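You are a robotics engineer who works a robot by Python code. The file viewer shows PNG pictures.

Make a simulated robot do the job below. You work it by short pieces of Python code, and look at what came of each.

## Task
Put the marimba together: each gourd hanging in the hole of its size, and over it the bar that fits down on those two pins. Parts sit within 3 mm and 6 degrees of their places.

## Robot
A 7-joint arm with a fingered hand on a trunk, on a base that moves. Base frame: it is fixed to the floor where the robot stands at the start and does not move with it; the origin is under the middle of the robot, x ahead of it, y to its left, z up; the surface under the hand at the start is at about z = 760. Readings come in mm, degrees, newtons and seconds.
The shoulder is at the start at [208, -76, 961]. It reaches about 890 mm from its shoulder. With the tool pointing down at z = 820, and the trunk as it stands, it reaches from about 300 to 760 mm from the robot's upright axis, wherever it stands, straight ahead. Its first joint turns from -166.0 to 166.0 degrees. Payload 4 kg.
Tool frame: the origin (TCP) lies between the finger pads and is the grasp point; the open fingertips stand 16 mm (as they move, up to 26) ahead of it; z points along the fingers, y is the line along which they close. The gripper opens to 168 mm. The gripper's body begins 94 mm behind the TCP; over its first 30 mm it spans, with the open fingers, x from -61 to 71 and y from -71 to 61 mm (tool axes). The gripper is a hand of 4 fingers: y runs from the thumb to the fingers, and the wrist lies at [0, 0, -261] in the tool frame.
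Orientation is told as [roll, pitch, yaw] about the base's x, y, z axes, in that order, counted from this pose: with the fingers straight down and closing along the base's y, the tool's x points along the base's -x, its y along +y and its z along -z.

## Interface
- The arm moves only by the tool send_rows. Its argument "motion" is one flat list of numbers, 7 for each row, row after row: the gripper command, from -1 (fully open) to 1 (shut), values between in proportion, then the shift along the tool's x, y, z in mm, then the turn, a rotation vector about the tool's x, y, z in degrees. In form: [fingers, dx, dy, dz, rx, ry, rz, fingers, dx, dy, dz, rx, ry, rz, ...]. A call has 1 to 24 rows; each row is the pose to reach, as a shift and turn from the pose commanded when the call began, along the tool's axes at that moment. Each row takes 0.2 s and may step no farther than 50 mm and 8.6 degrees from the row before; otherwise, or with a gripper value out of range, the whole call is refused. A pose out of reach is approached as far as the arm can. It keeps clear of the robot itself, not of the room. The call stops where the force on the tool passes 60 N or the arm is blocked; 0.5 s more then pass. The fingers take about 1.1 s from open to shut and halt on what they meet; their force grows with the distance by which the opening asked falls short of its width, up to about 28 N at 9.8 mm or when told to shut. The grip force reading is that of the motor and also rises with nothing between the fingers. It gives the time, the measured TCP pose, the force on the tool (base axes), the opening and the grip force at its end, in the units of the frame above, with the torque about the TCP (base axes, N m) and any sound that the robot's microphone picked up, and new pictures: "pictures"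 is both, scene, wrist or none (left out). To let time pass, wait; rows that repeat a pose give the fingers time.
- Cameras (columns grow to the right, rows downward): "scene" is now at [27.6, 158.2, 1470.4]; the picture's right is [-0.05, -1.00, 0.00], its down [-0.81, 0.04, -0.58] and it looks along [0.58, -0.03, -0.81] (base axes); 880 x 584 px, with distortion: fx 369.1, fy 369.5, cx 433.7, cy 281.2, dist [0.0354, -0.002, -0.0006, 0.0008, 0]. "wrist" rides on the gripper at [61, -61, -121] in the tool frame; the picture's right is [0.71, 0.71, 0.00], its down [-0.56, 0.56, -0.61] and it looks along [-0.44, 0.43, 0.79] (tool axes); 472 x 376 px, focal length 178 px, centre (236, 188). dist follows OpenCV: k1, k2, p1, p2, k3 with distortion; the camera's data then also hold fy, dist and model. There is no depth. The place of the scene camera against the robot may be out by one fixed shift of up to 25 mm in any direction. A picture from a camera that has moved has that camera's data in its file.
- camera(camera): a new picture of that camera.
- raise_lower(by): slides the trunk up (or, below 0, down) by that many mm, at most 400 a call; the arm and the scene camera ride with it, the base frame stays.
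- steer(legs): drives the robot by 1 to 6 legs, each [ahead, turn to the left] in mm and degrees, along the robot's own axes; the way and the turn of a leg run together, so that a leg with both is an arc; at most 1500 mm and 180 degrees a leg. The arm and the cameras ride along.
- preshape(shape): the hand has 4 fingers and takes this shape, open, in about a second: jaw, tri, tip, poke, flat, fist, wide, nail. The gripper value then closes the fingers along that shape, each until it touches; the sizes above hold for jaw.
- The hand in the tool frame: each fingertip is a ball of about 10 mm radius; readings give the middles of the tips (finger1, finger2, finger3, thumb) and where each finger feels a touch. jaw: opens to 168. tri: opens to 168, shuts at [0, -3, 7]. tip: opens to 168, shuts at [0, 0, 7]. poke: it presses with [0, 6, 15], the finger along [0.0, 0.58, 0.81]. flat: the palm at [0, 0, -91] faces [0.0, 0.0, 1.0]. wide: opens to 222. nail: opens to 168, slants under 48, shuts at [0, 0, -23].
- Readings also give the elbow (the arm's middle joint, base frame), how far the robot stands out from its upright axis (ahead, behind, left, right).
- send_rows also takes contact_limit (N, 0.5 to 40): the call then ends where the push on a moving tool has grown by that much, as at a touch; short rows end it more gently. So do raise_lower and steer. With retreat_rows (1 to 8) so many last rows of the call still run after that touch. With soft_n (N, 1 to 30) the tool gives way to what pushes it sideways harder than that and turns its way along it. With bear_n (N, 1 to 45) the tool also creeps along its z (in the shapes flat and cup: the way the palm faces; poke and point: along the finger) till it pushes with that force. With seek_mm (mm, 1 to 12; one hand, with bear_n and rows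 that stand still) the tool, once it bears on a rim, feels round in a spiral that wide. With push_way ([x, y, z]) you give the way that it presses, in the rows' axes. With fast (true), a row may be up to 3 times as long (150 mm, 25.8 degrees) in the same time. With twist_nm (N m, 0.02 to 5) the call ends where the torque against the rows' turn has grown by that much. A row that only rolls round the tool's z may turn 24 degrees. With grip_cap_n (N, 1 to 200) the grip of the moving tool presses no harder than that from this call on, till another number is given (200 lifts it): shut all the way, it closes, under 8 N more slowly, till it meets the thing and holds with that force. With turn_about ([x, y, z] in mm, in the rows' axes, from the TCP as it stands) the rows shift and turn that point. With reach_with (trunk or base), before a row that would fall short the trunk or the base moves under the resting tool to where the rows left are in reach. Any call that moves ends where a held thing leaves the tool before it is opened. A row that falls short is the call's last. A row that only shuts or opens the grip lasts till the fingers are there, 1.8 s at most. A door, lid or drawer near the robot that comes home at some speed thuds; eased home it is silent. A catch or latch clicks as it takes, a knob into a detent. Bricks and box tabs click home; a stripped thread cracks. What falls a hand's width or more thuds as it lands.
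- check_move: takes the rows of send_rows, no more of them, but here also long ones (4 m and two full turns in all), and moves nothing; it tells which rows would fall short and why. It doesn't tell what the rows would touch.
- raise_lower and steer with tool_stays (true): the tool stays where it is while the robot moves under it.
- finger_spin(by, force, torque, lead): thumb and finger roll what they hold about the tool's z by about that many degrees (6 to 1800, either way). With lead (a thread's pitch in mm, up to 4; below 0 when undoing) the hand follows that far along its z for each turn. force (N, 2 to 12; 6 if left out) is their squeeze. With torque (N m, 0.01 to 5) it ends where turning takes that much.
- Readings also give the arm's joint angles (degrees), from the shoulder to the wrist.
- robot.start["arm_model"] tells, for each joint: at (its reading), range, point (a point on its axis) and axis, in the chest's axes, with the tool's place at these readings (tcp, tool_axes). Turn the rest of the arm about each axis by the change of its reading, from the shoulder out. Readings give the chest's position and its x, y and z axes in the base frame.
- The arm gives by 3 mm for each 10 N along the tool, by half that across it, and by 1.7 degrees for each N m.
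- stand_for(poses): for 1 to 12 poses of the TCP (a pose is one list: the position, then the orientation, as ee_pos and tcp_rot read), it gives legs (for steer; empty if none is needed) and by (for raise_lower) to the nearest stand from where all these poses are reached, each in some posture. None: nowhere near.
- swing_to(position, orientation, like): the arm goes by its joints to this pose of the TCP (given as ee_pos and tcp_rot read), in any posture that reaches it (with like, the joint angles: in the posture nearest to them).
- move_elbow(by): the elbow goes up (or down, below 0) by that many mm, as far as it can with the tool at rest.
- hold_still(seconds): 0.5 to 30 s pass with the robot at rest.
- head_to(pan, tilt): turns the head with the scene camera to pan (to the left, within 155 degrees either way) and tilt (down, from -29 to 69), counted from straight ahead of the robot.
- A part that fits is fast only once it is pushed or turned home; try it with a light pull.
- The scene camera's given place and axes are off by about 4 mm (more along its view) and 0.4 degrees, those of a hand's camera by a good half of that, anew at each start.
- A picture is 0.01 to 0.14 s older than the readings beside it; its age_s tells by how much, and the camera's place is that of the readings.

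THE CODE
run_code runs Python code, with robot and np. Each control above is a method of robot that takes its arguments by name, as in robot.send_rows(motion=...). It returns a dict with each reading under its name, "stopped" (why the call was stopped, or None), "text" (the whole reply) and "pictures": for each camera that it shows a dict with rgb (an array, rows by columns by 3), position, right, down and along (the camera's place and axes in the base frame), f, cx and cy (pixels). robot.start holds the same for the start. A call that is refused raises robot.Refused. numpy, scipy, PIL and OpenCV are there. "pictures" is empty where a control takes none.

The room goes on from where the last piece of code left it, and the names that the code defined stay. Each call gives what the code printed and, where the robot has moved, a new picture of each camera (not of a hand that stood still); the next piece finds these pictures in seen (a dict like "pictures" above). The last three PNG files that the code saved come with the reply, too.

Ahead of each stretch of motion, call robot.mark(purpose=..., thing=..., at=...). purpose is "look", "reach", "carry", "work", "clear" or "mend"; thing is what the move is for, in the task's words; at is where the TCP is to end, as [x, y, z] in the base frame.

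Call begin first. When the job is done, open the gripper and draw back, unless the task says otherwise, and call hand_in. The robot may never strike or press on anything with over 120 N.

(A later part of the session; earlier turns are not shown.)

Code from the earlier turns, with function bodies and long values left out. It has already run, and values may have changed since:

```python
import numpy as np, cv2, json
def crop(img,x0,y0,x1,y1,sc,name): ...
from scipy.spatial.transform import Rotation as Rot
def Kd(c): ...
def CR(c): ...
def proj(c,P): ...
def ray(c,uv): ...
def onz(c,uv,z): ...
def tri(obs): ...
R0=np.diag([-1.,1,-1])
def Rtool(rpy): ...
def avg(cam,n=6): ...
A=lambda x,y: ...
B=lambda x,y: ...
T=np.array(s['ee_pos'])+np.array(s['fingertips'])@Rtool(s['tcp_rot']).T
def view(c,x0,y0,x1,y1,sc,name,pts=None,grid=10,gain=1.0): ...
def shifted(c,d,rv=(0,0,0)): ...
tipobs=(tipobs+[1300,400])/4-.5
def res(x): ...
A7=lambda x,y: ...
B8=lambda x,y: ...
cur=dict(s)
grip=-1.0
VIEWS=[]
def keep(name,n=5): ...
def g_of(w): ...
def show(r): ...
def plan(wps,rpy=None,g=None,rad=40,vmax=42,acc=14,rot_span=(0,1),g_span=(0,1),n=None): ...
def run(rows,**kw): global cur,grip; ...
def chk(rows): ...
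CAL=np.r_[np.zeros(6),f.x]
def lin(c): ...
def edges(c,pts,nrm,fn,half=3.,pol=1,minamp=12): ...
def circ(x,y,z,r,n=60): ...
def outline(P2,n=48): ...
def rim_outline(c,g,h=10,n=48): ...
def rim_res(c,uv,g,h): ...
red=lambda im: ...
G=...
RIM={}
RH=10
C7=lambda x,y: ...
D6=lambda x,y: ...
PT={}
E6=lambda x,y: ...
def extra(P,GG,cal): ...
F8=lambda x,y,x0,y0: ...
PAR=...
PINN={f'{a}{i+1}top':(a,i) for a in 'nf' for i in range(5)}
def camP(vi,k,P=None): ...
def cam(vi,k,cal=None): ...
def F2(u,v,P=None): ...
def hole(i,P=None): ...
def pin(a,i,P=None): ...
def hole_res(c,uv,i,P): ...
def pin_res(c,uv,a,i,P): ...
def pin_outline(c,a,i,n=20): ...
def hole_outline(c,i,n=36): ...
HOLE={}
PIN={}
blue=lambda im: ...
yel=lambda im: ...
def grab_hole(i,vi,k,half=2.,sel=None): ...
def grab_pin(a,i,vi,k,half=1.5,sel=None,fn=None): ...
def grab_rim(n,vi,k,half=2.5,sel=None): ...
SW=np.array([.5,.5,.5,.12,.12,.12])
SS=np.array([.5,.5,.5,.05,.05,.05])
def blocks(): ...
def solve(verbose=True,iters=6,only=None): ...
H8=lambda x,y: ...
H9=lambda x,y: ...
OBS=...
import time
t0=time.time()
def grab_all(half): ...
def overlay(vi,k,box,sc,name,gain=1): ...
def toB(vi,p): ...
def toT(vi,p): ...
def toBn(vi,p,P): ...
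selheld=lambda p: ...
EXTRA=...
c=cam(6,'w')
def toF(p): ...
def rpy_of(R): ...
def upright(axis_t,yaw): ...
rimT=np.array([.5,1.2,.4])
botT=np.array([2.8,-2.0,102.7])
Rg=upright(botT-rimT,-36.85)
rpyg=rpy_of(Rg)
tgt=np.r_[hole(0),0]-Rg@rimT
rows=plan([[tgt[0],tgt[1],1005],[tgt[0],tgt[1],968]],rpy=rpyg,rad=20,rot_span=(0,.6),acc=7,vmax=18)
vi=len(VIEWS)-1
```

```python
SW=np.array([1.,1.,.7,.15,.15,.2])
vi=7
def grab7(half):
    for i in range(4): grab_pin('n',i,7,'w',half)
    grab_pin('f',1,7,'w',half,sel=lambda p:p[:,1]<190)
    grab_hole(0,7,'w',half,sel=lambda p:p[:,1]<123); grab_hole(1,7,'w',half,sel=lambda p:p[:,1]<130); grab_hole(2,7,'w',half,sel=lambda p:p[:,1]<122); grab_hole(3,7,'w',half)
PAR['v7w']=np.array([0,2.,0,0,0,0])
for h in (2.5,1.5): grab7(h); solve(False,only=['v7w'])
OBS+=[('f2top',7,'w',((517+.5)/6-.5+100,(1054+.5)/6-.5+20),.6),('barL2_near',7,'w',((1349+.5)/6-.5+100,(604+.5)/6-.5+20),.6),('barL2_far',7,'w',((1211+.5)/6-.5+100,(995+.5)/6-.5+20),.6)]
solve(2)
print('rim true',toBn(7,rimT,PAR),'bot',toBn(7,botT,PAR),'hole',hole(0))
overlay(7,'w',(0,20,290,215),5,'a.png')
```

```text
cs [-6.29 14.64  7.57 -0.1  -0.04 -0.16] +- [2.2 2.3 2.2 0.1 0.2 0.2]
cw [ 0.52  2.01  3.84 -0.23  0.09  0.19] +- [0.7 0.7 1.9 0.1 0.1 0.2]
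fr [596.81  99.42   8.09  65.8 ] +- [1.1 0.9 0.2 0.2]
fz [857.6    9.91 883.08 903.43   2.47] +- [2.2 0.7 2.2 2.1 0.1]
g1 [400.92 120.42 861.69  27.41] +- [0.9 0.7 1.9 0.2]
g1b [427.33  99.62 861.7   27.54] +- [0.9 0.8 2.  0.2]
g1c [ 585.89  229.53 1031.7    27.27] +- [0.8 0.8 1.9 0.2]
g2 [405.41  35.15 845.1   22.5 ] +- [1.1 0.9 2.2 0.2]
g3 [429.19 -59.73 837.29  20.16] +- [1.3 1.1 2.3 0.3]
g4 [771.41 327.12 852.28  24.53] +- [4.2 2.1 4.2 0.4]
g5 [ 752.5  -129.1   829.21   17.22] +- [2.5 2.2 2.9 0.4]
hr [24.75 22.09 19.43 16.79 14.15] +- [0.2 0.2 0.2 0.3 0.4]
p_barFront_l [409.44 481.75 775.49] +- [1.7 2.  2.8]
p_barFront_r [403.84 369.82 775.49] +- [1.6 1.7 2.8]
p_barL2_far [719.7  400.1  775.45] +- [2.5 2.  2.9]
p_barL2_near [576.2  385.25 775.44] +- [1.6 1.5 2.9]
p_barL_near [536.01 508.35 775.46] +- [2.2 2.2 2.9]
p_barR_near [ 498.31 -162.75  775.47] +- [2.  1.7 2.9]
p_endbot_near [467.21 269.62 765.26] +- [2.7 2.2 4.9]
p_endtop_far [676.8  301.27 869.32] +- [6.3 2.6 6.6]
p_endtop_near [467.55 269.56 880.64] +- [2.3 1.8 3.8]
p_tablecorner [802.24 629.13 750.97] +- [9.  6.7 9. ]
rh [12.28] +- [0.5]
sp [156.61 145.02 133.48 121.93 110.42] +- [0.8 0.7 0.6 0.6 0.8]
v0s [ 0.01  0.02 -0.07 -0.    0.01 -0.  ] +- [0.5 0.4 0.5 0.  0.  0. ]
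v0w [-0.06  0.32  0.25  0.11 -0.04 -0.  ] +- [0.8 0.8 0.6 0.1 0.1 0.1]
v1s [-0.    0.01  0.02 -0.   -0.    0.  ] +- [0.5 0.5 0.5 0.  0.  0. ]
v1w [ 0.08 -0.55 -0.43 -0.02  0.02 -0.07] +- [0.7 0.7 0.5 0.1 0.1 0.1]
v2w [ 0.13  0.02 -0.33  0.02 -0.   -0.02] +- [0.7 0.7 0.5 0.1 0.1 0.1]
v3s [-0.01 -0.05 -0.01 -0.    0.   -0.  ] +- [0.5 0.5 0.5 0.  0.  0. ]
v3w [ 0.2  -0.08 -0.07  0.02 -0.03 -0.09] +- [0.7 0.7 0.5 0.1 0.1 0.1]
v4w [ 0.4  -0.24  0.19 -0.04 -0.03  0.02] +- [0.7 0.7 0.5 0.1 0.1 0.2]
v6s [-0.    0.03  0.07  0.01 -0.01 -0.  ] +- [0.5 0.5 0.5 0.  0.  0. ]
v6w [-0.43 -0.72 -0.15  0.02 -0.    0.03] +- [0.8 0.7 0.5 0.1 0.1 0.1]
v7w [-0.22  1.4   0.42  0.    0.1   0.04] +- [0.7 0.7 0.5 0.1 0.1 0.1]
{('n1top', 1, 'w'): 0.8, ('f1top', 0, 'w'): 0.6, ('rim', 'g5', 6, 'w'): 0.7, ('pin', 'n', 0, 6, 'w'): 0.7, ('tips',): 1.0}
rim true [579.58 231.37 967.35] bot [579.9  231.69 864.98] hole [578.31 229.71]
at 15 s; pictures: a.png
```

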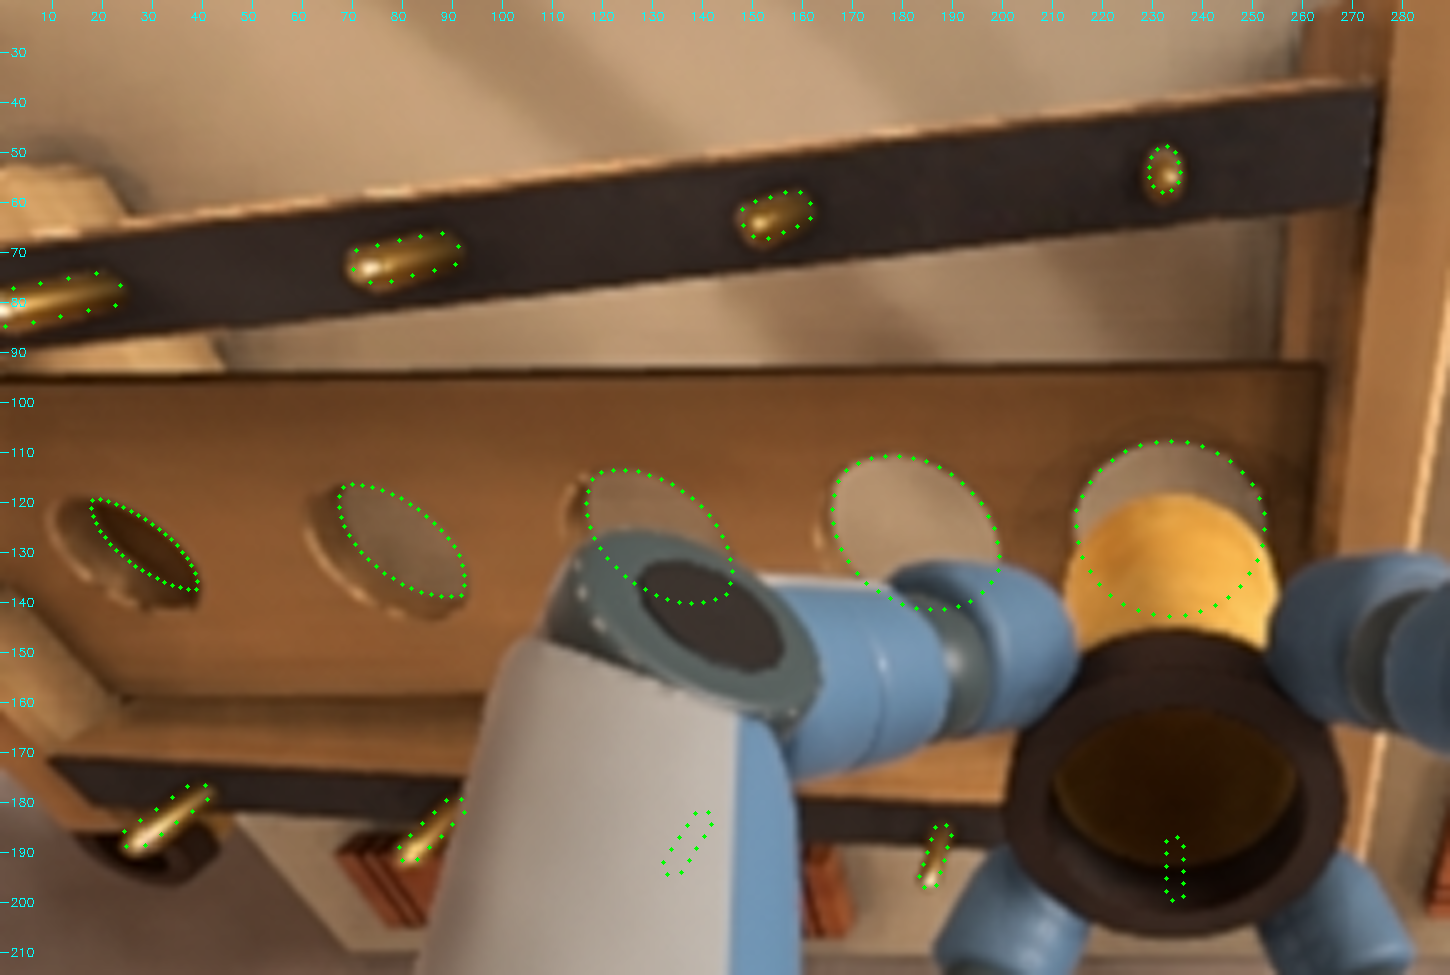

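```python
def here(): return np.array(cur['ee_pos'],float)
d=hole(0)-toBn(7,rimT,PAR)[:2]+[0,-.3]; p=here()
rows=plan([[p[0]+d[0],p[1]+d[1],955],[p[0]+d[0],p[1]+d[1],891]],rad=10,acc=5,vmax=10); print(len(rows))
run(rows,contact_limit=3); v=keep('g1_in'); vi=len(VIEWS)-1
overlay(vi,'w',(60,20,340,250),5,'a.png'); overlay(vi,'s',(350,185,460,285),10,'b.png')
```

```text
9
{'stopped': None, 'time_s': 18.2, 'ee_pos': [576.6, 225.3, 891.6], 'tcp_rot': [2.1, -1.5, -37.1], 'wrist_force': [-0.6, 0.4, 0.1], 'ft_torque': [0.03, 0.03, -0.03], 'width': 50.6, 'gripper_force': 7.3}
   fingertips: [[34.7, 0.0, 5.6], [-0.1, 35.4, 5.7], [-34.0, 0.0, 6.7], [0.4, -32.7, 6.2]]
   touch: [[28.7, 0.0, 6.8], [-0.4, 28.1, 5.8], [-26.6, -1.3, 6.9], [1.3, -26.4, 6.0]]
   joint angles: [17.1, -55.3, 31.6, 84.7, 1.7, 61.4, -16.2]
   elbow: [351.7, 56.3, 1246.6]
   joints allow a turn about the tool's z of: [190.0, -150.0]
   trunk travel left (down, up): [-525.0, 65.0]
   robot x, y, heading: [0.9, 0.1, 0.3]
at 18 s; pictures: scene, wrist, a.png, b.png
```

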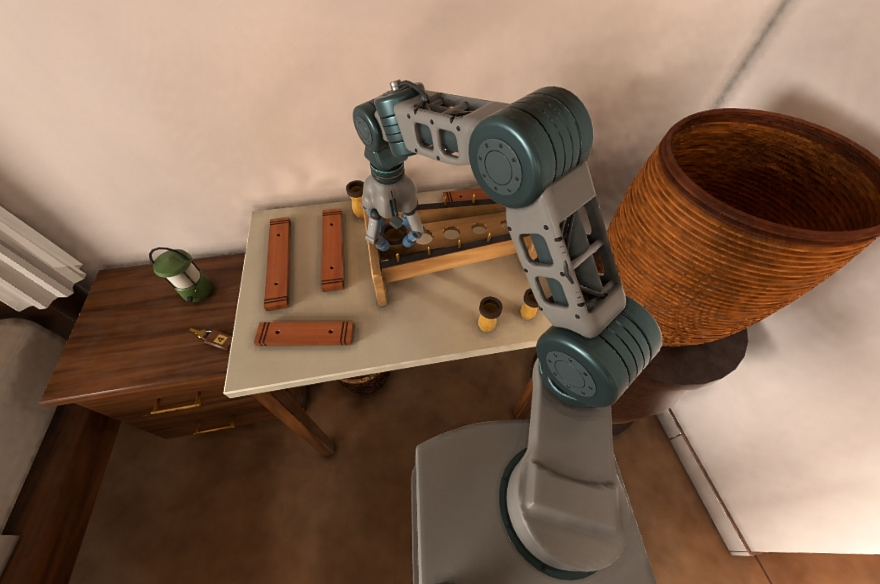

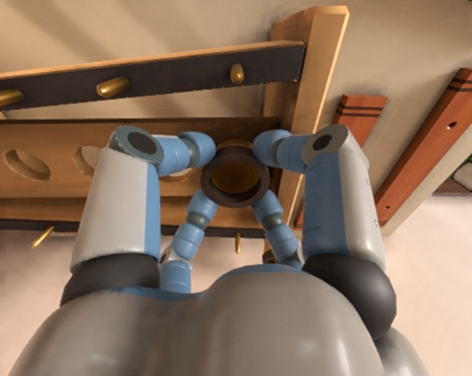

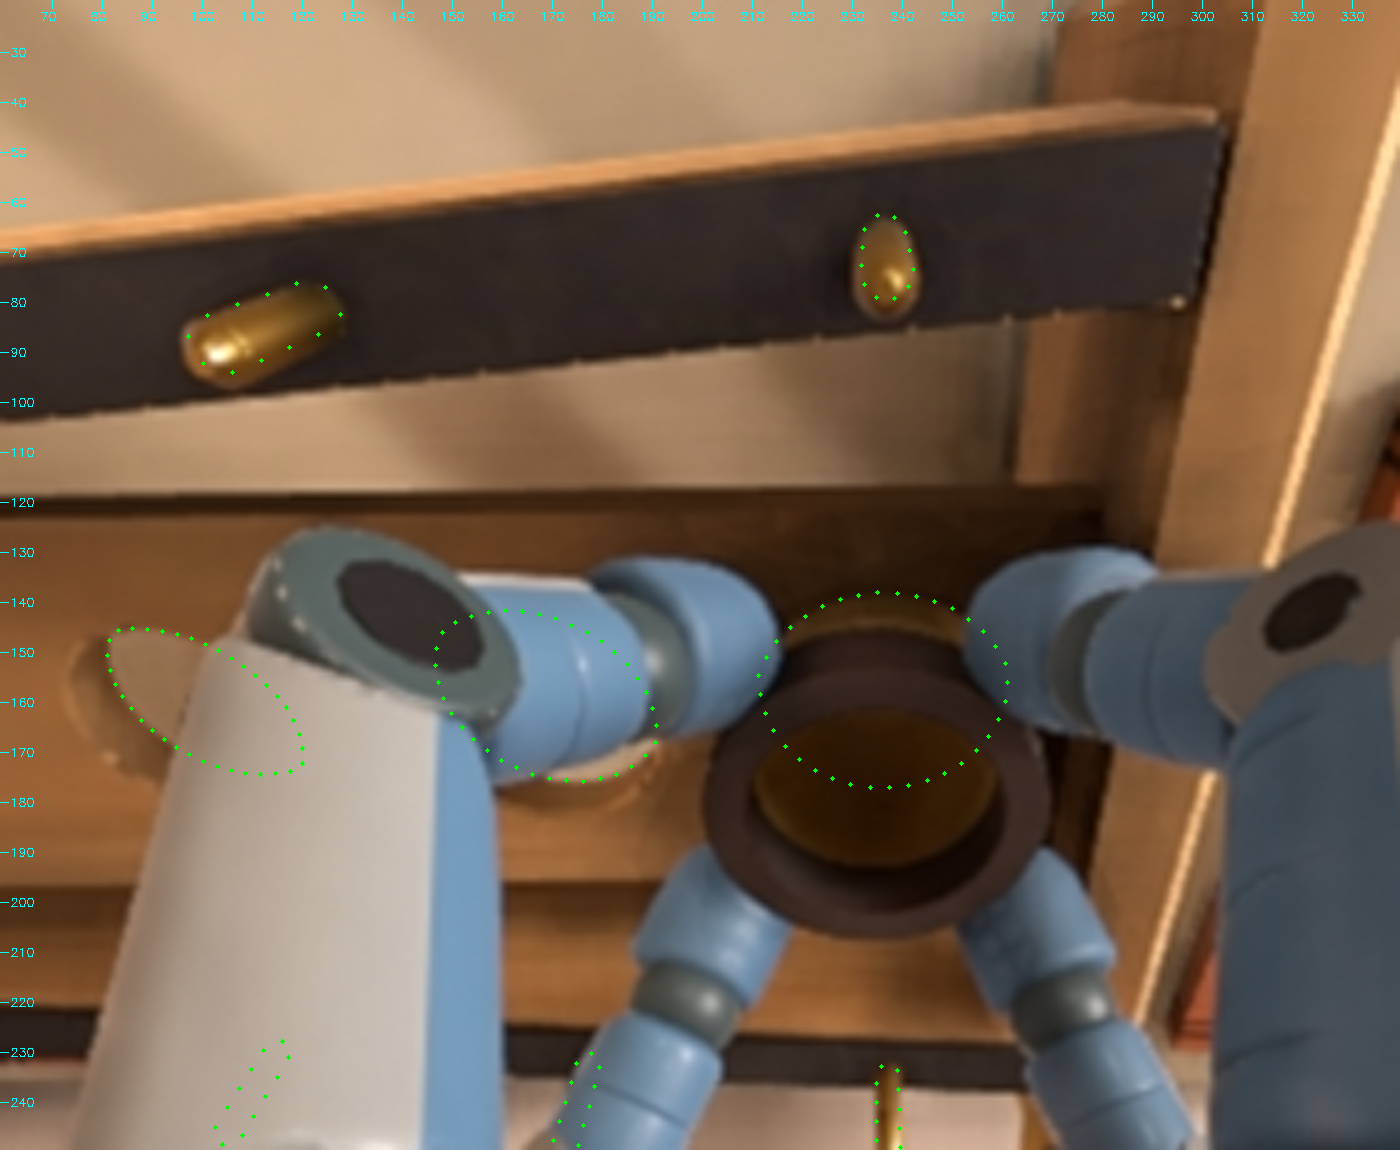

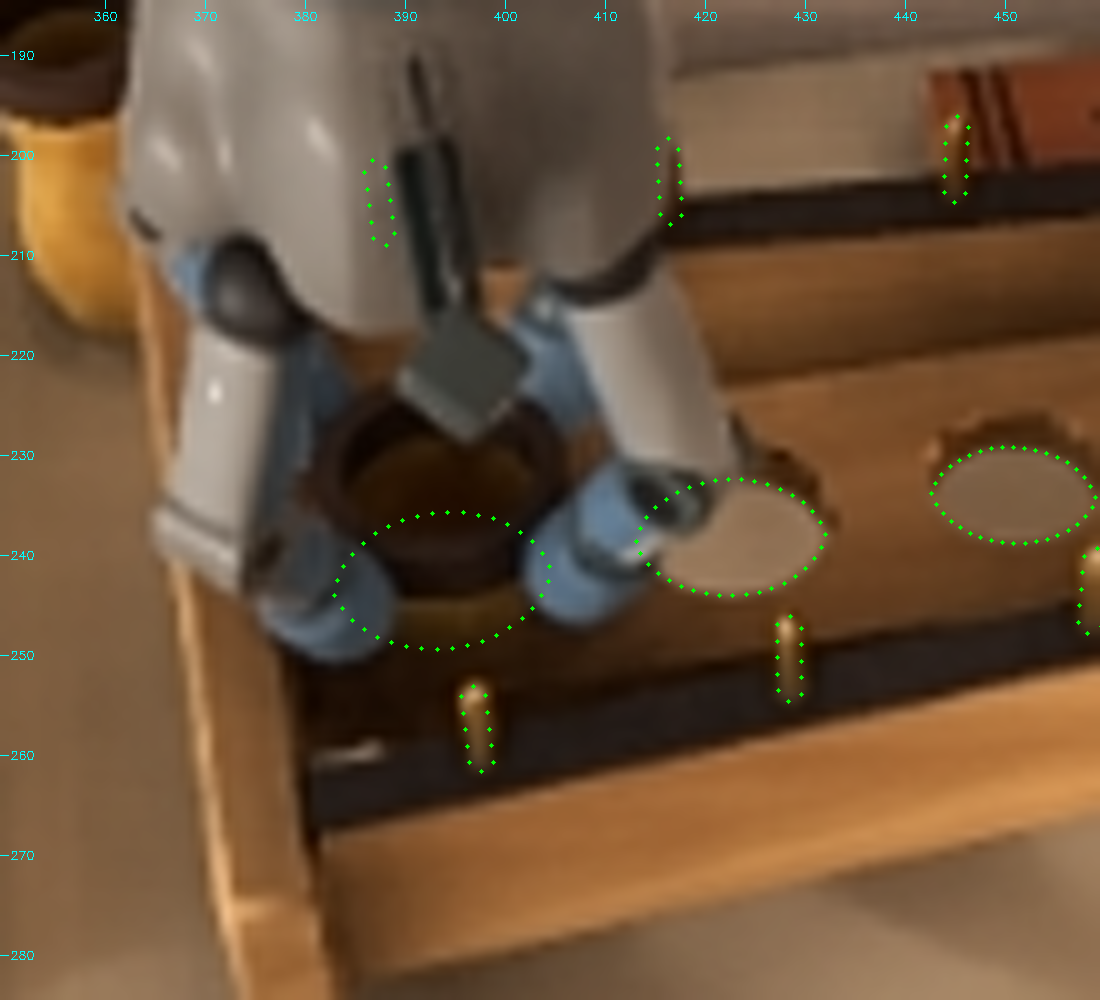

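```python
brass=lambda im:np.clip(im[...,0]-im[...,2],15,55)*2
def grab_pin(a,i,vi,k,half=1.5,sel=None,fn=None):
    c=cam(vi,k); p,nr=pin_outline(c,a,i,24)
    if sel is not None: m=sel(p); p,nr=p[m],nr[m]
    PIN[(a,i,vi,k)]=edges(c,p,nr,fn or brass,half,pol=-1,minamp=8)
PAR['v8w']=np.zeros(6)
for h in (3,2):
    for i in range(5): grab_pin('n',i,6,'w',h)
    for i in range(4): grab_pin('n',i,7,'w',h,sel=lambda p:p[:,0]>4)
    for i in range(3): grab_pin('n',i,8,'w',h,sel=lambda p:p[:,0]>4)
    grab_pin('f',1,7,'w',h,sel=lambda p:p[:,1]<188)
    grab_pin('f',0,8,'w',2,fn=lambda im:-im[...,2],sel=lambda p:(p[:,1]>240)&(p[:,1]<250))
    grab_hole(2,8,'w',2,sel=lambda p:(p[:,0]<95)); grab_hole(3,8,'w',2)
    solve(False)
solve(2)
print('rim true',toBn(8,rimT,PAR),'bot',toBn(8,botT,PAR),'hole',hole(0))
print('tips',[ (toF(toBn(8,t,PAR))[0],round(toBn(8,t,PAR)[2],1)) for t in cur['fingertips']])
c=cam(8,'w'); print('end inner',toF(onz(c,[((1258+.5)/5-.5+60,20),((1160+.5)/5-.5+60,(545+.5)/5-.5+20),((1085+.5)/5-.5+60,(940+.5)/5-.5+20)],883)))
overlay(8,'w',(0,20,340,270),4,'a.png')
chk([[grip,0,0,0,0,0,0]])
```

```text
cs [-6.85 15.11  7.58 -0.13 -0.09 -0.18] +- [2.1 2.3 2.2 0.1 0.2 0.2]
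cw [ 0.74  2.17  4.06 -0.21 -0.02  0.23] +- [0.7 0.7 1.9 0.1 0.1 0.2]
fr [597.31  99.18   8.08  65.91] +- [1.1 0.8 0.2 0.2]
fz [857.29   9.92 883.82 903.5    3.2 ] +- [2.1 0.6 2.1 2.  0.1]
g1 [401.12 120.33 861.63  27.41] +- [0.9 0.7 1.9 0.2]
g1b [427.53  99.52 861.64  27.55] +- [0.9 0.7 1.9 0.2]
g1c [ 586.16  229.87 1031.63   27.25] +- [0.8 0.7 1.9 0.2]
g2 [405.58  35.01 845.11  22.5 ] +- [1.1 0.9 2.2 0.2]
g3 [429.25 -59.89 837.51  20.16] +- [1.2 1.1 2.3 0.3]
g4 [772.43 327.07 852.07  24.55] +- [4.1 2.  4.1 0.4]
g5 [ 752.93 -129.63  829.53   17.23] +- [2.4 2.1 2.8 0.4]
hr [24.8  22.15 19.5  16.85 14.21] +- [0.2 0.2 0.2 0.3 0.4]
p_barFront_l [410.13 481.98 774.74] +- [1.7 2.  2.8]
p_barFront_r [404.5  370.   774.75] +- [1.5 1.6 2.8]
p_barL2_far [720.97 400.25 774.72] +- [2.4 1.9 2.8]
p_barL2_near [577.2  385.36 774.71] +- [1.5 1.4 2.8]
p_barL_near [536.97 508.66 774.73] +- [2.1 2.2 2.8]
p_barR_near [ 498.89 -163.45  774.74] +- [2.  1.6 2.8]
p_endbot_near [467.79 269.57 764.79] +- [2.7 2.2 4.9]
p_endtop_far [677.58 301.23 869.12] +- [6.3 2.6 6.6]
p_endtop_near [468.   269.59 880.28] +- [2.2 1.7 3.8]
p_tablecorner [803.67 629.46 750.38] +- [9.  6.7 8.9]
rh [12.34] +- [0.5]
sp [155.87 144.68 133.48 122.28 111.12] +- [0.7 0.6 0.6 0.6 0.7]
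v0s [ 0.03  0.02 -0.06 -0.    0.01 -0.  ] +- [0.5 0.4 0.5 0.  0.  0. ]
v0w [-0.19  0.31  0.27  0.09 -0.01  0.  ] +- [0.8 0.8 0.6 0.1 0.1 0.1]
v1s [ 0.    0.    0.03 -0.   -0.    0.  ] +- [0.5 0.5 0.5 0.  0.  0. ]
v1w [ 0.17 -0.58 -0.39 -0.01  0.05 -0.07] +- [0.7 0.7 0.5 0.1 0.1 0.1]
v2w [ 0.16 -0.06 -0.28  0.01 -0.01 -0.03] +- [0.7 0.7 0.5 0.1 0.1 0.1]
v3s [-0.01 -0.04 -0.   -0.    0.   -0.  ] +- [0.5 0.5 0.5 0.  0.  0. ]
v3w [ 0.21 -0.13 -0.02  0.02 -0.04 -0.09] +- [0.7 0.6 0.5 0.1 0.1 0.1]
v4w [ 0.46 -0.3   0.26 -0.04 -0.03  0.02] +- [0.7 0.7 0.5 0.1 0.1 0.2]
v6s [-0.03  0.04  0.04  0.01 -0.   -0.  ] +- [0.5 0.5 0.5 0.  0.  0. ]
v6w [-0.25 -0.34 -0.27  0.01 -0.02 -0.  ] +- [0.7 0.7 0.5 0.1 0.1 0.1]
v7w [-0.49  1.32  0.41  0.01  0.04  0.04] +- [0.7 0.6 0.5 0.1 0.1 0.1]
v8w [ 0.01 -0.09 -0.1  -0.03  0.02  0.01] +- [0.6 0.6 0.5 0.1 0.1 0.1]
{('n1top', 1, 'w'): 0.8, ('f1top', 0, 'w'): 0.6, ('n5top', 6, 'w'): 0.6, ('rim', 'g5', 6, 'w'): 0.7, ('pin', 'f', 0, 8, 'w'): 0.8, ('tips',): 1.0}
rim true [576.9  226.36 891.13] bot [577.5  226.51 788.76] hole [578.78 229.68]
tips [(array([-27.05, 152.23]), np.float64(885.0)), (array([ 22.54, 152.52]), np.float64(887.1)), (array([ 21.41, 103.53]), np.float64(885.7)), (array([-26.01, 104.86]), np.float64(884.1))]
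end inner [[-98.03 168.58]
 [-43.51 169.67]
 [ 35.44 170.52]]
every row is in reach
fingertips at the last pose, as now bent (base frame): [[549.0, 248.0, 884.0], [598.0, 255.0, 886.0], [604.0, 206.0, 884.0], [558.0, 200.0, 883.0]]
at 18 s; pictures: scene, wrist, a.png
```

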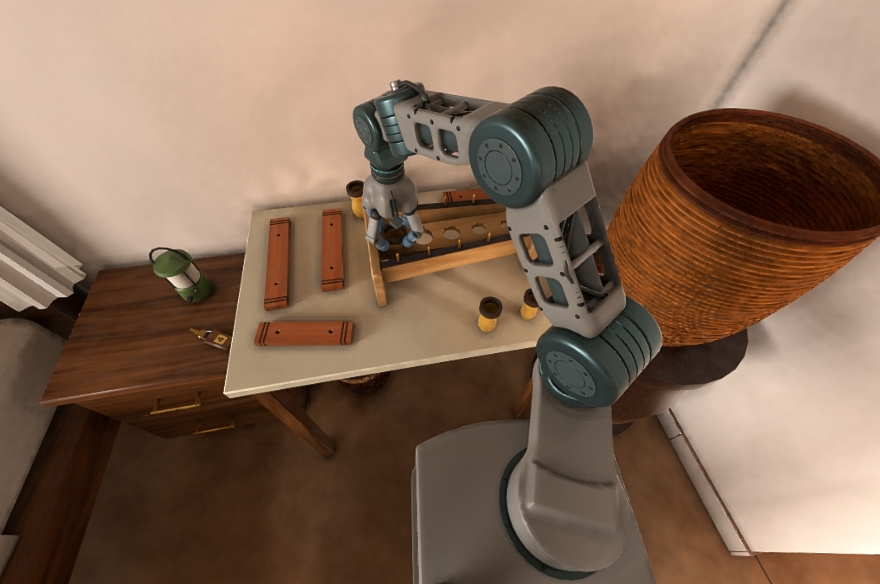

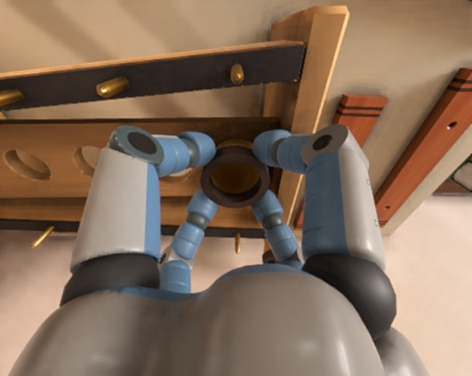

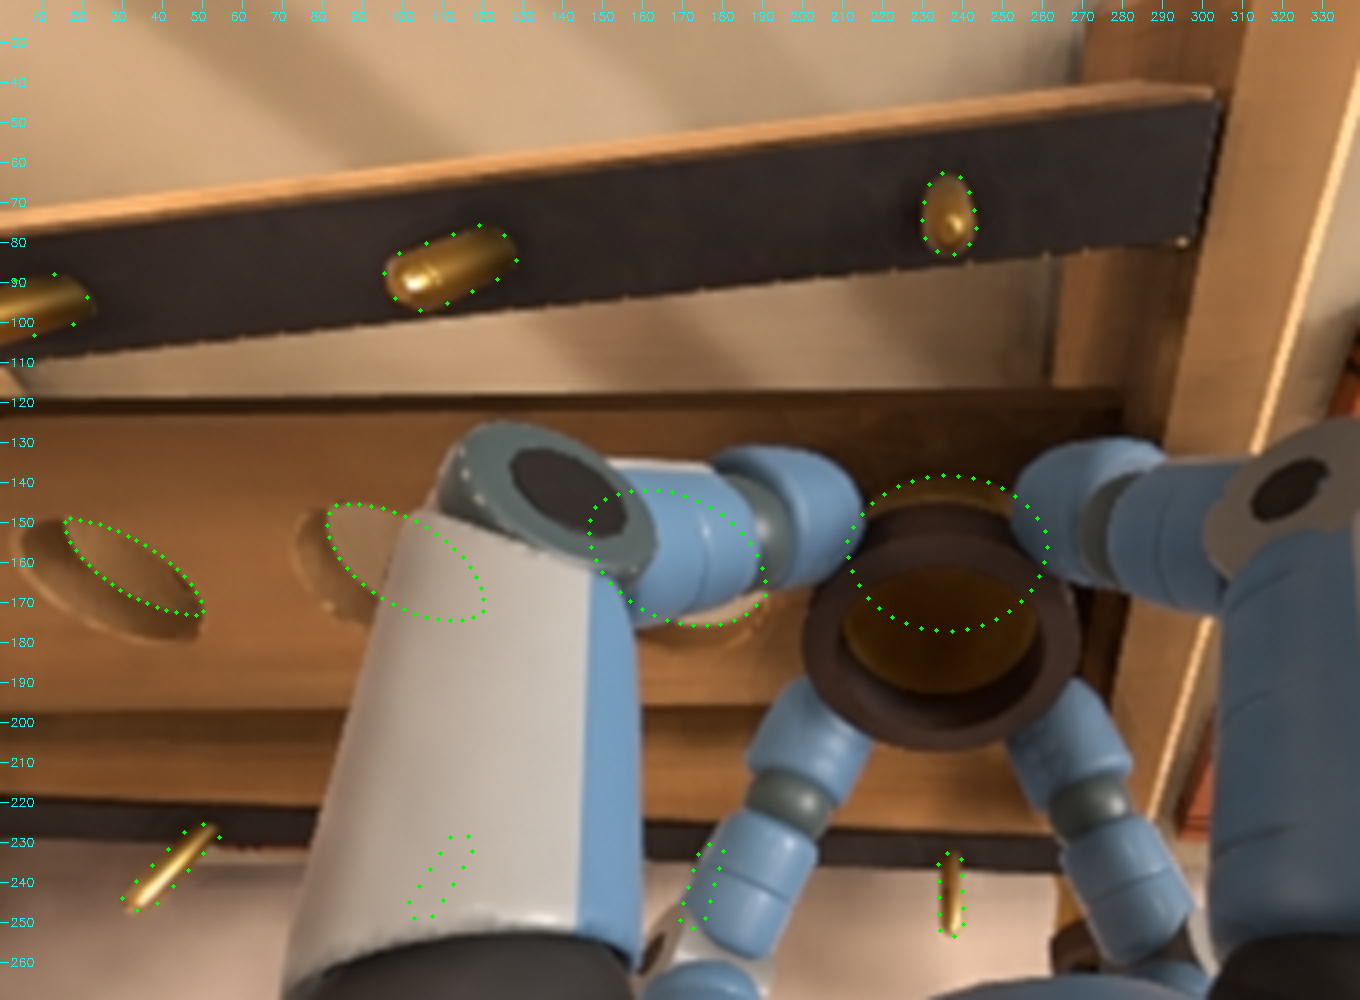

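```python
def nudge(d,n=2,**kw):
    R=Rtool(cur['tcp_rot']); return run(np.array([[grip,*(R.T@np.array(d,float)*(k+1)/n),0,0,0] for k in range(n)]),**kw)
def locate(vi,pins,holes=(),halves=(3.5,2,1.5),init=None):
    PAR[f'v{vi}w']=np.zeros(6) if init is None else np.array(init,float)
    for h in halves:
        for a,i,sel in pins: grab_pin(a,i,vi,'w',h if a=='n' else min(h,2.5),sel=sel or (lambda p:(p[:,0]>4)&(p[:,0]<467)),fn=None)
        for i,sel in holes: grab_hole(i,vi,'w',h,sel=sel)
        solve(False,only=[f'v{vi}w'])
    print('pose error',PAR[f'v{vi}w'])
nudge([1.7,3.0,-2.5],contact_limit=3); keep('g1_in2'); vi=len(VIEWS)-1
locate(vi,[('n',0,None),('n',1,None),('n',2,None)],[(3,None)])
print('rim true',toBn(vi,rimT,PAR),'hole',hole(0))
overlay(vi,'w',(0,20,340,270),4,'a.png')
```

```text
{'stopped': None, 'time_s': 19.0, 'ee_pos': [577.9, 229.8, 887.9], 'tcp_rot': [2.1, -1.5, -37.1], 'wrist_force': [0.0, -0.5, -0.1], 'ft_torque': [-0.03, 0.0, 0.04], 'width': 50.6, 'gripper_force': 7.2}
   fingertips: [[34.7, 0.0, 5.6], [-0.1, 35.4, 5.7], [-34.0, 0.0, 6.7], [0.4, -32.7, 6.2]]
   touch: [[28.1, 1.5, 6.5], [-0.4, 28.0, 6.2], [-26.9, -0.6, 7.4], [1.0, -26.3, 5.9]]
   joint angles: [16.6, -54.9, 32.3, 84.2, 1.7, 61.1, -16.2]
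   elbow: [353.6, 59.3, 1242.4]
   joints allow a turn about the tool's z of: [190.0, -150.0]
   trunk travel left (down, up): [-525.0, 65.0]
   robot x, y, heading: [0.9, 0.1, 0.3]
pose error [ 1.67  0.49  0.58 -0.12 -0.11 -0.  ]
rim true [580.31 231.14 888.11] hole [578.78 229.68]
at 19 s; pictures: scene, wrist, a.png
```

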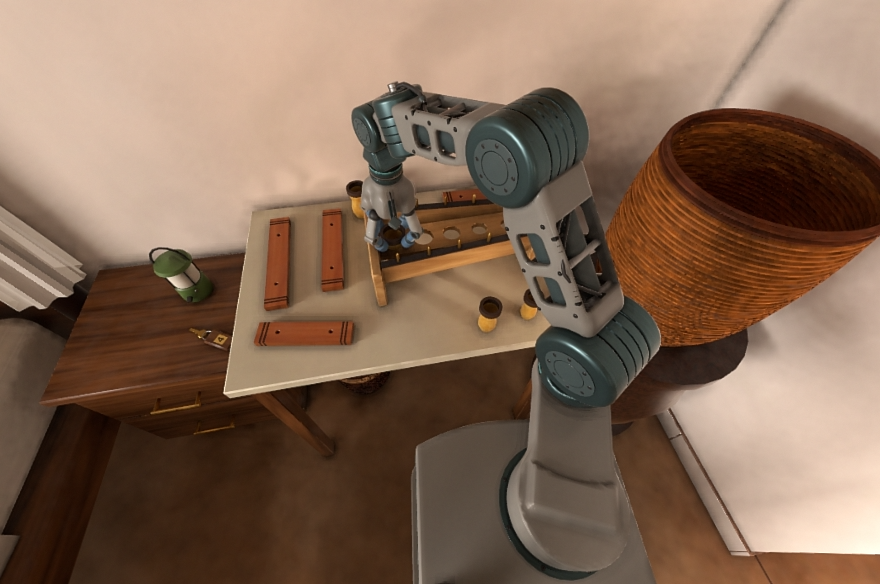

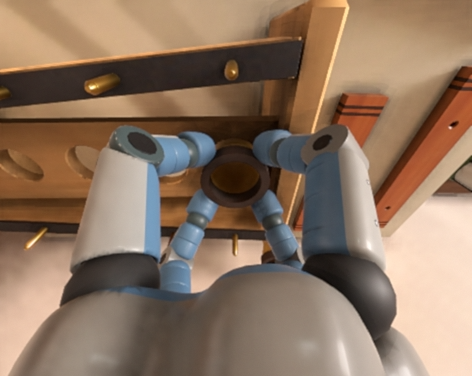

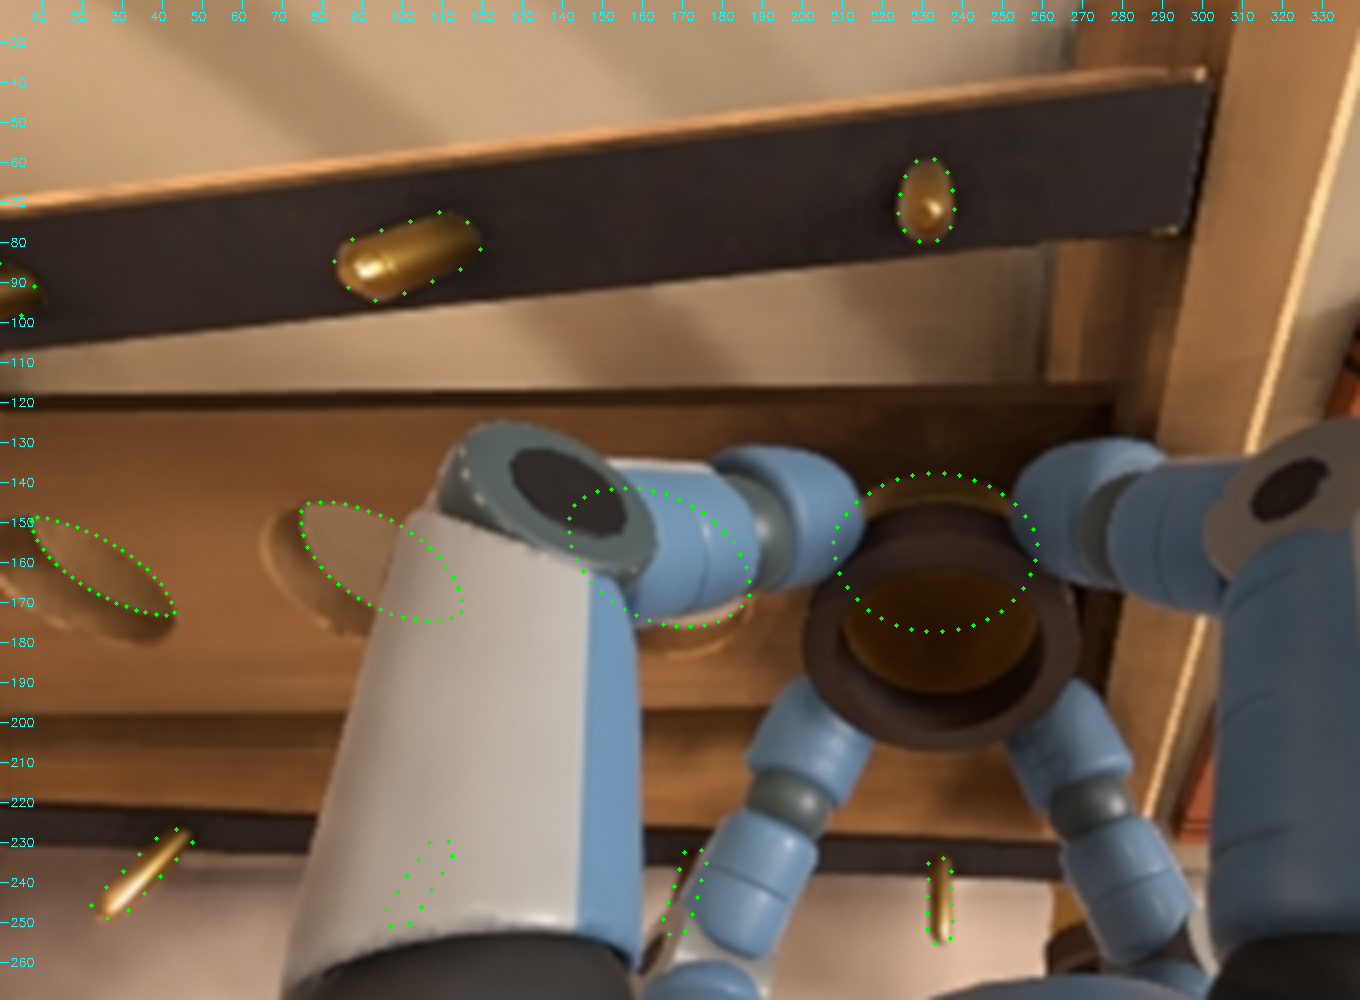

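```python
nudge([-1.0,-1.1,0],n=2); keep('g1_in3'); vi=len(VIEWS)-1
locate(vi,[('n',0,None),('n',1,None),('n',2,None)],[(3,None)])
print('rim true',toBn(vi,rimT,PAR),'hole',hole(0))
```

```text
{'stopped': None, 'time_s': 19.9, 'ee_pos': [577.7, 226.4, 887.9], 'tcp_rot': [2.1, -1.5, -37.1], 'wrist_force': [-0.3, 0.3, -0.3], 'ft_torque': [-0.01, 0.01, -0.01], 'width': 50.6, 'gripper_force': 7.2}
   fingertips: [[34.7, 0.0, 5.6], [-0.1, 35.4, 5.7], [-34.0, 0.0, 6.7], [0.4, -32.7, 6.2]]
   touch: [[28.0, 0.1, 5.8], [-0.4, 28.3, 5.7], [-27.2, -1.3, 7.6], [0.6, -25.7, 6.4]]
   joint angles: [16.8, -55.1, 32.1, 84.5, 1.7, 61.0, -16.2]
   elbow: [353.0, 55.1, 1243.9]
   joints allow a turn about the tool's z of: [190.0, -150.0]
   trunk travel left (down, up): [-525.0, 65.0]
   robot x, y, heading: [0.9, 0.1, 0.3]
pose error [ 0.3  -0.15 -0.22  0.02  0.04  0.07]
rim true [578.21 227.57 887.31] hole [578.78 229.68]
at 20 s; pictures: scene, wrist
```

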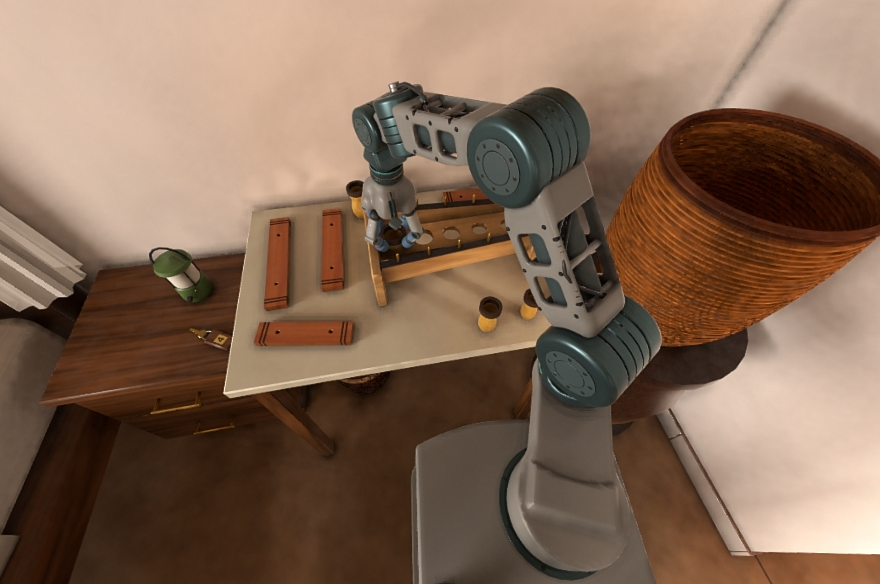

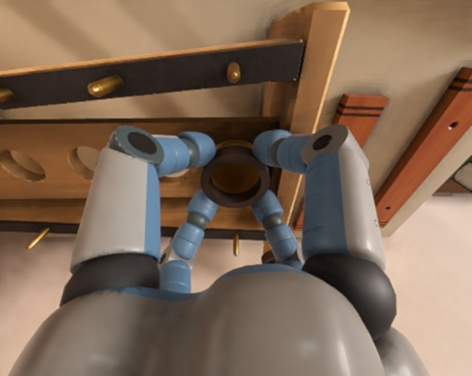

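```python
nudge([0.1,0.5,0],n=1); keep('g1_in4'); vi=len(VIEWS)-1
locate(vi,[('n',0,None),('n',1,None),('n',2,None)],[(3,None)])
print('rim true',toBn(vi,rimT,PAR),'hole',hole(0))
```

```text
{'stopped': None, 'time_s': 20.5, 'ee_pos': [579.9, 229.0, 888.0], 'tcp_rot': [2.1, -1.5, -37.1], 'wrist_force': [-0.3, 0.3, 0.5], 'ft_torque': [0.0, 0.03, 0.0], 'width': 50.3, 'gripper_force': 6.9}
   fingertips: [[34.7, 0.4, 6.4], [-0.1, 35.4, 5.7], [-34.0, 0.0, 6.7], [0.5, -33.6, 5.6]]
   touch: [[28.2, 1.1, 7.3], [-1.3, 28.5, 5.6], [-26.7, -1.4, 6.3], [1.3, -26.3, 7.5]]
   joint angles: [16.7, -55.0, 32.2, 84.4, 1.7, 61.0, -16.2]
   elbow: [350.1, 59.4, 1243.7]
   joints allow a turn about the tool's z of: [190.0, -150.0]
   trunk travel left (down, up): [-525.0, 65.0]
   robot x, y, heading: [0.9, 0.1, 0.3]
pose error [ 0.66  0.24  0.59 -0.04  0.01  0.01]
rim true [580.85 230.37 888.22] hole [578.78 229.68]
at 20 s; pictures: scene, wrist
```

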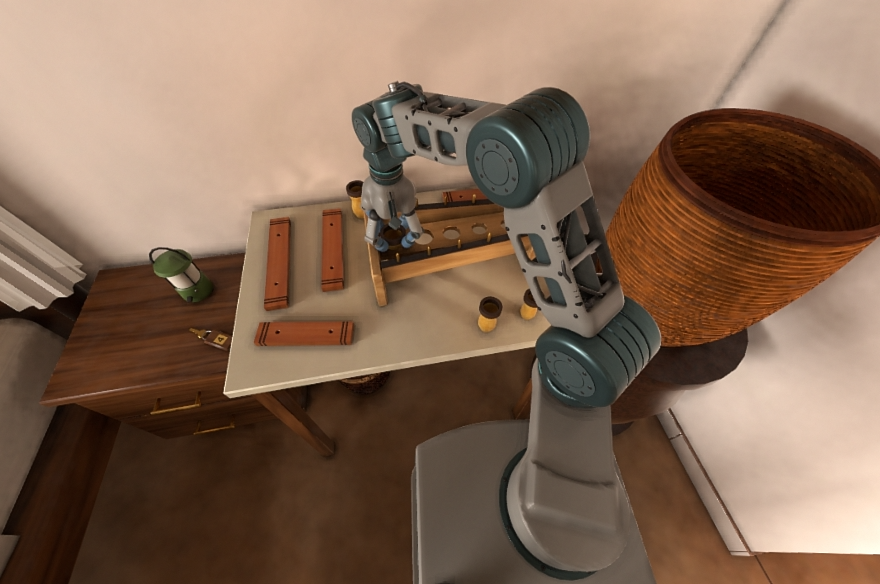

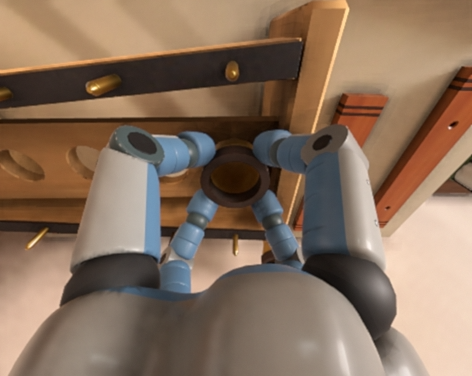

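```python
for i,v in enumerate(VIEWS):
    R=Rtool(v['rpy']); M=CR(v['w'])@R
    if i==0: M0=M
    print(i,v['name'],R.T@(v['w']['position']-v['p']),Rot.from_matrix(M0.T@M).as_rotvec(degrees=True),'true cam',cam(i,'w')['position'],'scene',v['s']['position'])
print([robot.camera(camera='wrist')['pictures']['wrist']['position'] for i in range(3)], seen['wrist']['position'])
```

```text
0 start [  61.1  -61.3 -121. ] [0. 0. 0.] true cam [ 313.99   60.41 1275.9 ] scene [  27.6  158.2 1470.4]
1 g1_hi [  62.29  -59.01 -121.19] [ 0.05  0.14 -0.1 ] true cam [ 313.    108.39 1116.43] scene [  27.7  158.4 1470.4]
2 g1_at [  63.05  -60.6  -120.32] [ 0.08  0.11 -0.02] true cam [318.77 112.43 987.24] scene [  27.   158.  1470.7]
3 g1_up [  62.21  -60.21 -119.84] [-0.08 -0.1  -0.07] true cam [ 318.46  111.41 1015.06] scene [  27.6  158.2 1470.4]
4 g1_at2 [  62.23  -60.49 -119.89] [ 0.04 -0.08 -0.05] true cam [348.25 120.2  977.73] scene [  27.7  158.3 1470.4]
5 g1_grip [  62.2   -60.62 -119.89] [ 0.1  -0.09 -0.05] true cam [347.64 120.49 977.64] scene [  27.7  158.2 1470.4]
6 g1_over [  60.64  -60.01 -119.29] [ 0.01  0.04 -0.1 ] true cam [ 501.89  219.65 1147.12] scene [  27.6  158.6 1474.1]
7 g1_near [  60.84  -61.52 -118.96] [ 0.05  0.1  -0.07] true cam [ 489.65  218.11 1078.87] scene [  27.8  158.1 1470.6]
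8 g1_in [  61.43  -59.48 -119.01] [-0.04 -0.09 -0.04] true cam [ 487.58  215.39 1002.64] scene [  27.8  158.4 1470.5]
9 g1_in2 [  61.62  -62.38 -119.02] [ 0.1  -0.2   0.04] true cam [488.83 218.15 999.33] scene [  27.6  158.2 1470.5]
10 g1_in3 [  62.49  -59.51 -119.94] [ 0.09  0.01 -0.07] true cam [488.05 217.   999.74] scene [  27.8  158.4 1470.5]
11 g1_in4 [  62.91  -62.36 -118.75] [-0.04 -0.02  0.02] true cam [488.63 218.01 999.32] scene [  27.7  158.3 1470.5]
[array([ 487.1,  215.6, 1002.7]), array([ 487.1,  215.6, 1002.7]), array([ 487.1,  215.6, 1002.7])] [ 487.1  215.6 1002.7]
at 20 s; pictures: none, as the robot has not moved
```

```python
import re
M0=CR(VIEWS[0]['w'])@Rtool(VIEWS[0]['rpy']); print(M0)
a_=np.array([-61,61,121+0.]); 
MOUNT=np.array([61.,-61,-121])
def fixview(v):
    if 'p_read' in v: return
    v['p_read']=v['p']; v['rpy_read']=v['rpy']
    R=CR(v['w']).T@M0; v['rpy']=rpy_of(R); v['p']=v['w']['position']-R@MOUNT
for v in VIEWS: fixview(v)
def get_cmd():
    rng=np.random.default_rng(1); D=[];Q=[]
    for k in range(8):
        d=rng.uniform(-150,150,3)*[1,1,1]
        t=robot.check_move(motion=[grip,*map(float,d),0,0,0])['text']
        m=re.search(r'base frame\): (\[\[.*\]\])',t)
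        if not m: continue
        D.append(np.array(cur['fingertips'])+d); Q.append(np.array(json.loads(m.group(1))))
    D=np.concatenate(D);Q=np.concatenate(Q)
    R=Rot.align_vectors(Q-Q.mean(0),D-D.mean(0))[0].as_matrix(); p=Q.mean(0)-R@D.mean(0)
    return p,R,np.std(Q-(D@R.T+p))
p,R,e=get_cmd(); print(p,rpy_of(R),e)
solve(2)
for vi in (7,8,9,10,11): print(vi,VIEWS[vi]['p'],VIEWS[vi]['p_read'],'tcp',toBn(vi,[0,0,0],PAR),'rim true',toBn(vi,rimT,PAR),'hole',hole(0))
```

```text
[[ 0.71  0.71  0.  ]
 [-0.56  0.56 -0.61]
 [-0.43  0.43  0.79]]
[577.76 228.55 887.73] [  1.87  -1.45 -36.79] 0.32562712603378247
cs [-5.82 15.2   7.13 -0.15 -0.05 -0.14] +- [2.1 2.2 2.1 0.1 0.2 0.2]
cw [ 0.28  3.    4.51 -0.14 -0.01  0.2 ] +- [0.7 0.7 1.9 0.1 0.1 0.2]
fr [597.64  99.49   8.12  65.9 ] +- [1.  0.7 0.2 0.2]
fz [856.91  10.12 883.09 903.12   3.14] +- [2.1 0.6 2.  2.  0. ]
g1 [401.56 120.52 861.29  27.41] +- [0.8 0.7 1.9 0.2]
g1b [428.02  99.7  861.3   27.51] +- [0.9 0.7 1.9 0.2]
g1c [ 586.8   230.29 1030.76   27.27] +- [0.7 0.7 1.9 0.2]
g2 [406.04  35.26 844.89  22.5 ] +- [1.1 0.8 2.2 0.2]
g3 [429.76 -59.59 837.31  20.14] +- [1.2 1.1 2.2 0.3]
g4 [772.68 327.41 851.26  24.55] +- [4.1 1.9 4.1 0.4]
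g5 [ 753.09 -128.99  829.23   17.22] +- [2.3 2.  2.8 0.4]
hr [24.82 22.18 19.54 16.9  14.26] +- [0.2 0.2 0.2 0.3 0.4]
p_barFront_l [410.43 482.08 773.94] +- [1.6 2.  2.8]
p_barFront_r [404.91 370.16 773.96] +- [1.5 1.6 2.8]
p_barL2_far [721.09 400.49 773.91] +- [2.3 1.8 2.8]
p_barL2_near [577.37 385.6  773.91] +- [1.4 1.3 2.8]
p_barL_near [537.22 508.69 773.9 ] +- [2.  2.1 2.8]
p_barR_near [ 499.71 -163.45  773.94] +- [2.  1.6 2.8]
p_endbot_near [468.2  269.71 764.11] +- [2.6 2.1 4.9]
p_endtop_far [677.75 301.49 868.52] +- [6.3 2.6 6.6]
p_endtop_near [468.3  269.72 879.85] +- [2.2 1.7 3.8]
p_tablecorner [804.11 629.97 749.03] +- [9.  6.6 9. ]
rh [12.31] +- [0.5]
sp [155.7  144.55 133.42 122.26 111.13] +- [0.7 0.6 0.5 0.5 0.7]
v0s [ 0.03  0.02 -0.06 -0.    0.01 -0.  ] +- [0.5 0.4 0.5 0.  0.  0. ]
v0w [-0.11  0.21  0.2   0.1  -0.01 -0.01] +- [0.8 0.8 0.6 0.1 0.1 0.1]
v10w [-0.13 -0.25 -0.43  0.03  0.04  0.07] +- [0.5 0.5 0.4 0.1 0.1 0.1]
v11w [ 0.25  0.13  0.38 -0.02  0.02 -0.  ] +- [0.5 0.5 0.4 0.1 0.1 0.1]
v1s [-0.    0.    0.03 -0.   -0.    0.  ] +- [0.5 0.5 0.5 0.  0.  0. ]
v1w [ 0.03 -0.58 -0.32  0.    0.05 -0.07] +- [0.7 0.7 0.5 0.1 0.1 0.1]
v2w [ 0.01 -0.16 -0.24  0.01 -0.   -0.04] +- [0.7 0.7 0.5 0.1 0.1 0.1]
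v3s [ 0.   -0.05  0.   -0.01 -0.   -0.  ] +- [0.5 0.5 0.5 0.  0.  0. ]
v3w [ 0.12 -0.26  0.03  0.02 -0.03 -0.09] +- [0.7 0.6 0.5 0.1 0.1 0.1]
v4w [ 0.3  -0.21  0.29 -0.04 -0.02  0.01] +- [0.7 0.7 0.5 0.1 0.1 0.2]
v6s [-0.04  0.05  0.03  0.01 -0.   -0.  ] +- [0.5 0.5 0.5 0.  0.  0. ]
v6w [-0.48 -0.33 -0.37  0.03 -0.01 -0.01] +- [0.7 0.6 0.5 0.1 0.1 0.1]
v7w [-0.82  1.27  0.27  0.03  0.05  0.03] +- [0.6 0.6 0.4 0.1 0.1 0.1]
v8w [-0.4  -0.19 -0.29 -0.02  0.03  0.  ] +- [0.5 0.5 0.4 0.1 0.1 0.1]
v9w [ 1.26  0.37  0.36 -0.1  -0.11 -0.  ] +- [0.5 0.5 0.4 0.1 0.1 0.1]
{('n1top', 1, 'w'): 0.8, ('n3top', 6, 'w'): 0.6, ('n5top', 6, 'w'): 0.7, ('rim', 'g5', 6, 'w'): 0.7, ('pin', 'f', 0, 8, 'w'): 0.8, ('tips',): 0.9}
7 [579.93 228.08 965.41] [579.8 228.7 967.3] tcp [578.93 229.47 965.67] rim true [579.27 230.73 965.31] hole [579.02 229.96]
8 [577.07 226.78 889.51] [576.6 225.3 891.6] tcp [576.58 226.54 889.22] rim true [576.92 227.8  888.85] hole [579.02 229.96]
9 [576.44 229.6  885.74] [577.9 229.8 887.9] tcp [578.07 229.6  886.1 ] rim true [578.41 230.87 885.74] hole [579.02 229.96]
10 [577.6  228.54 886.97] [577.7 226.4 887.9] tcp [577.32 228.4  886.54] rim true [577.66 229.66 886.17] hole [579.02 229.96]
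11 [577.57 229.08 885.58] [579.9 229.  888. ] tcp [577.74 229.13 885.96] rim true [578.08 230.39 885.59] hole [579.02 229.96]
at 20 s; pictures: scene, wrist
```

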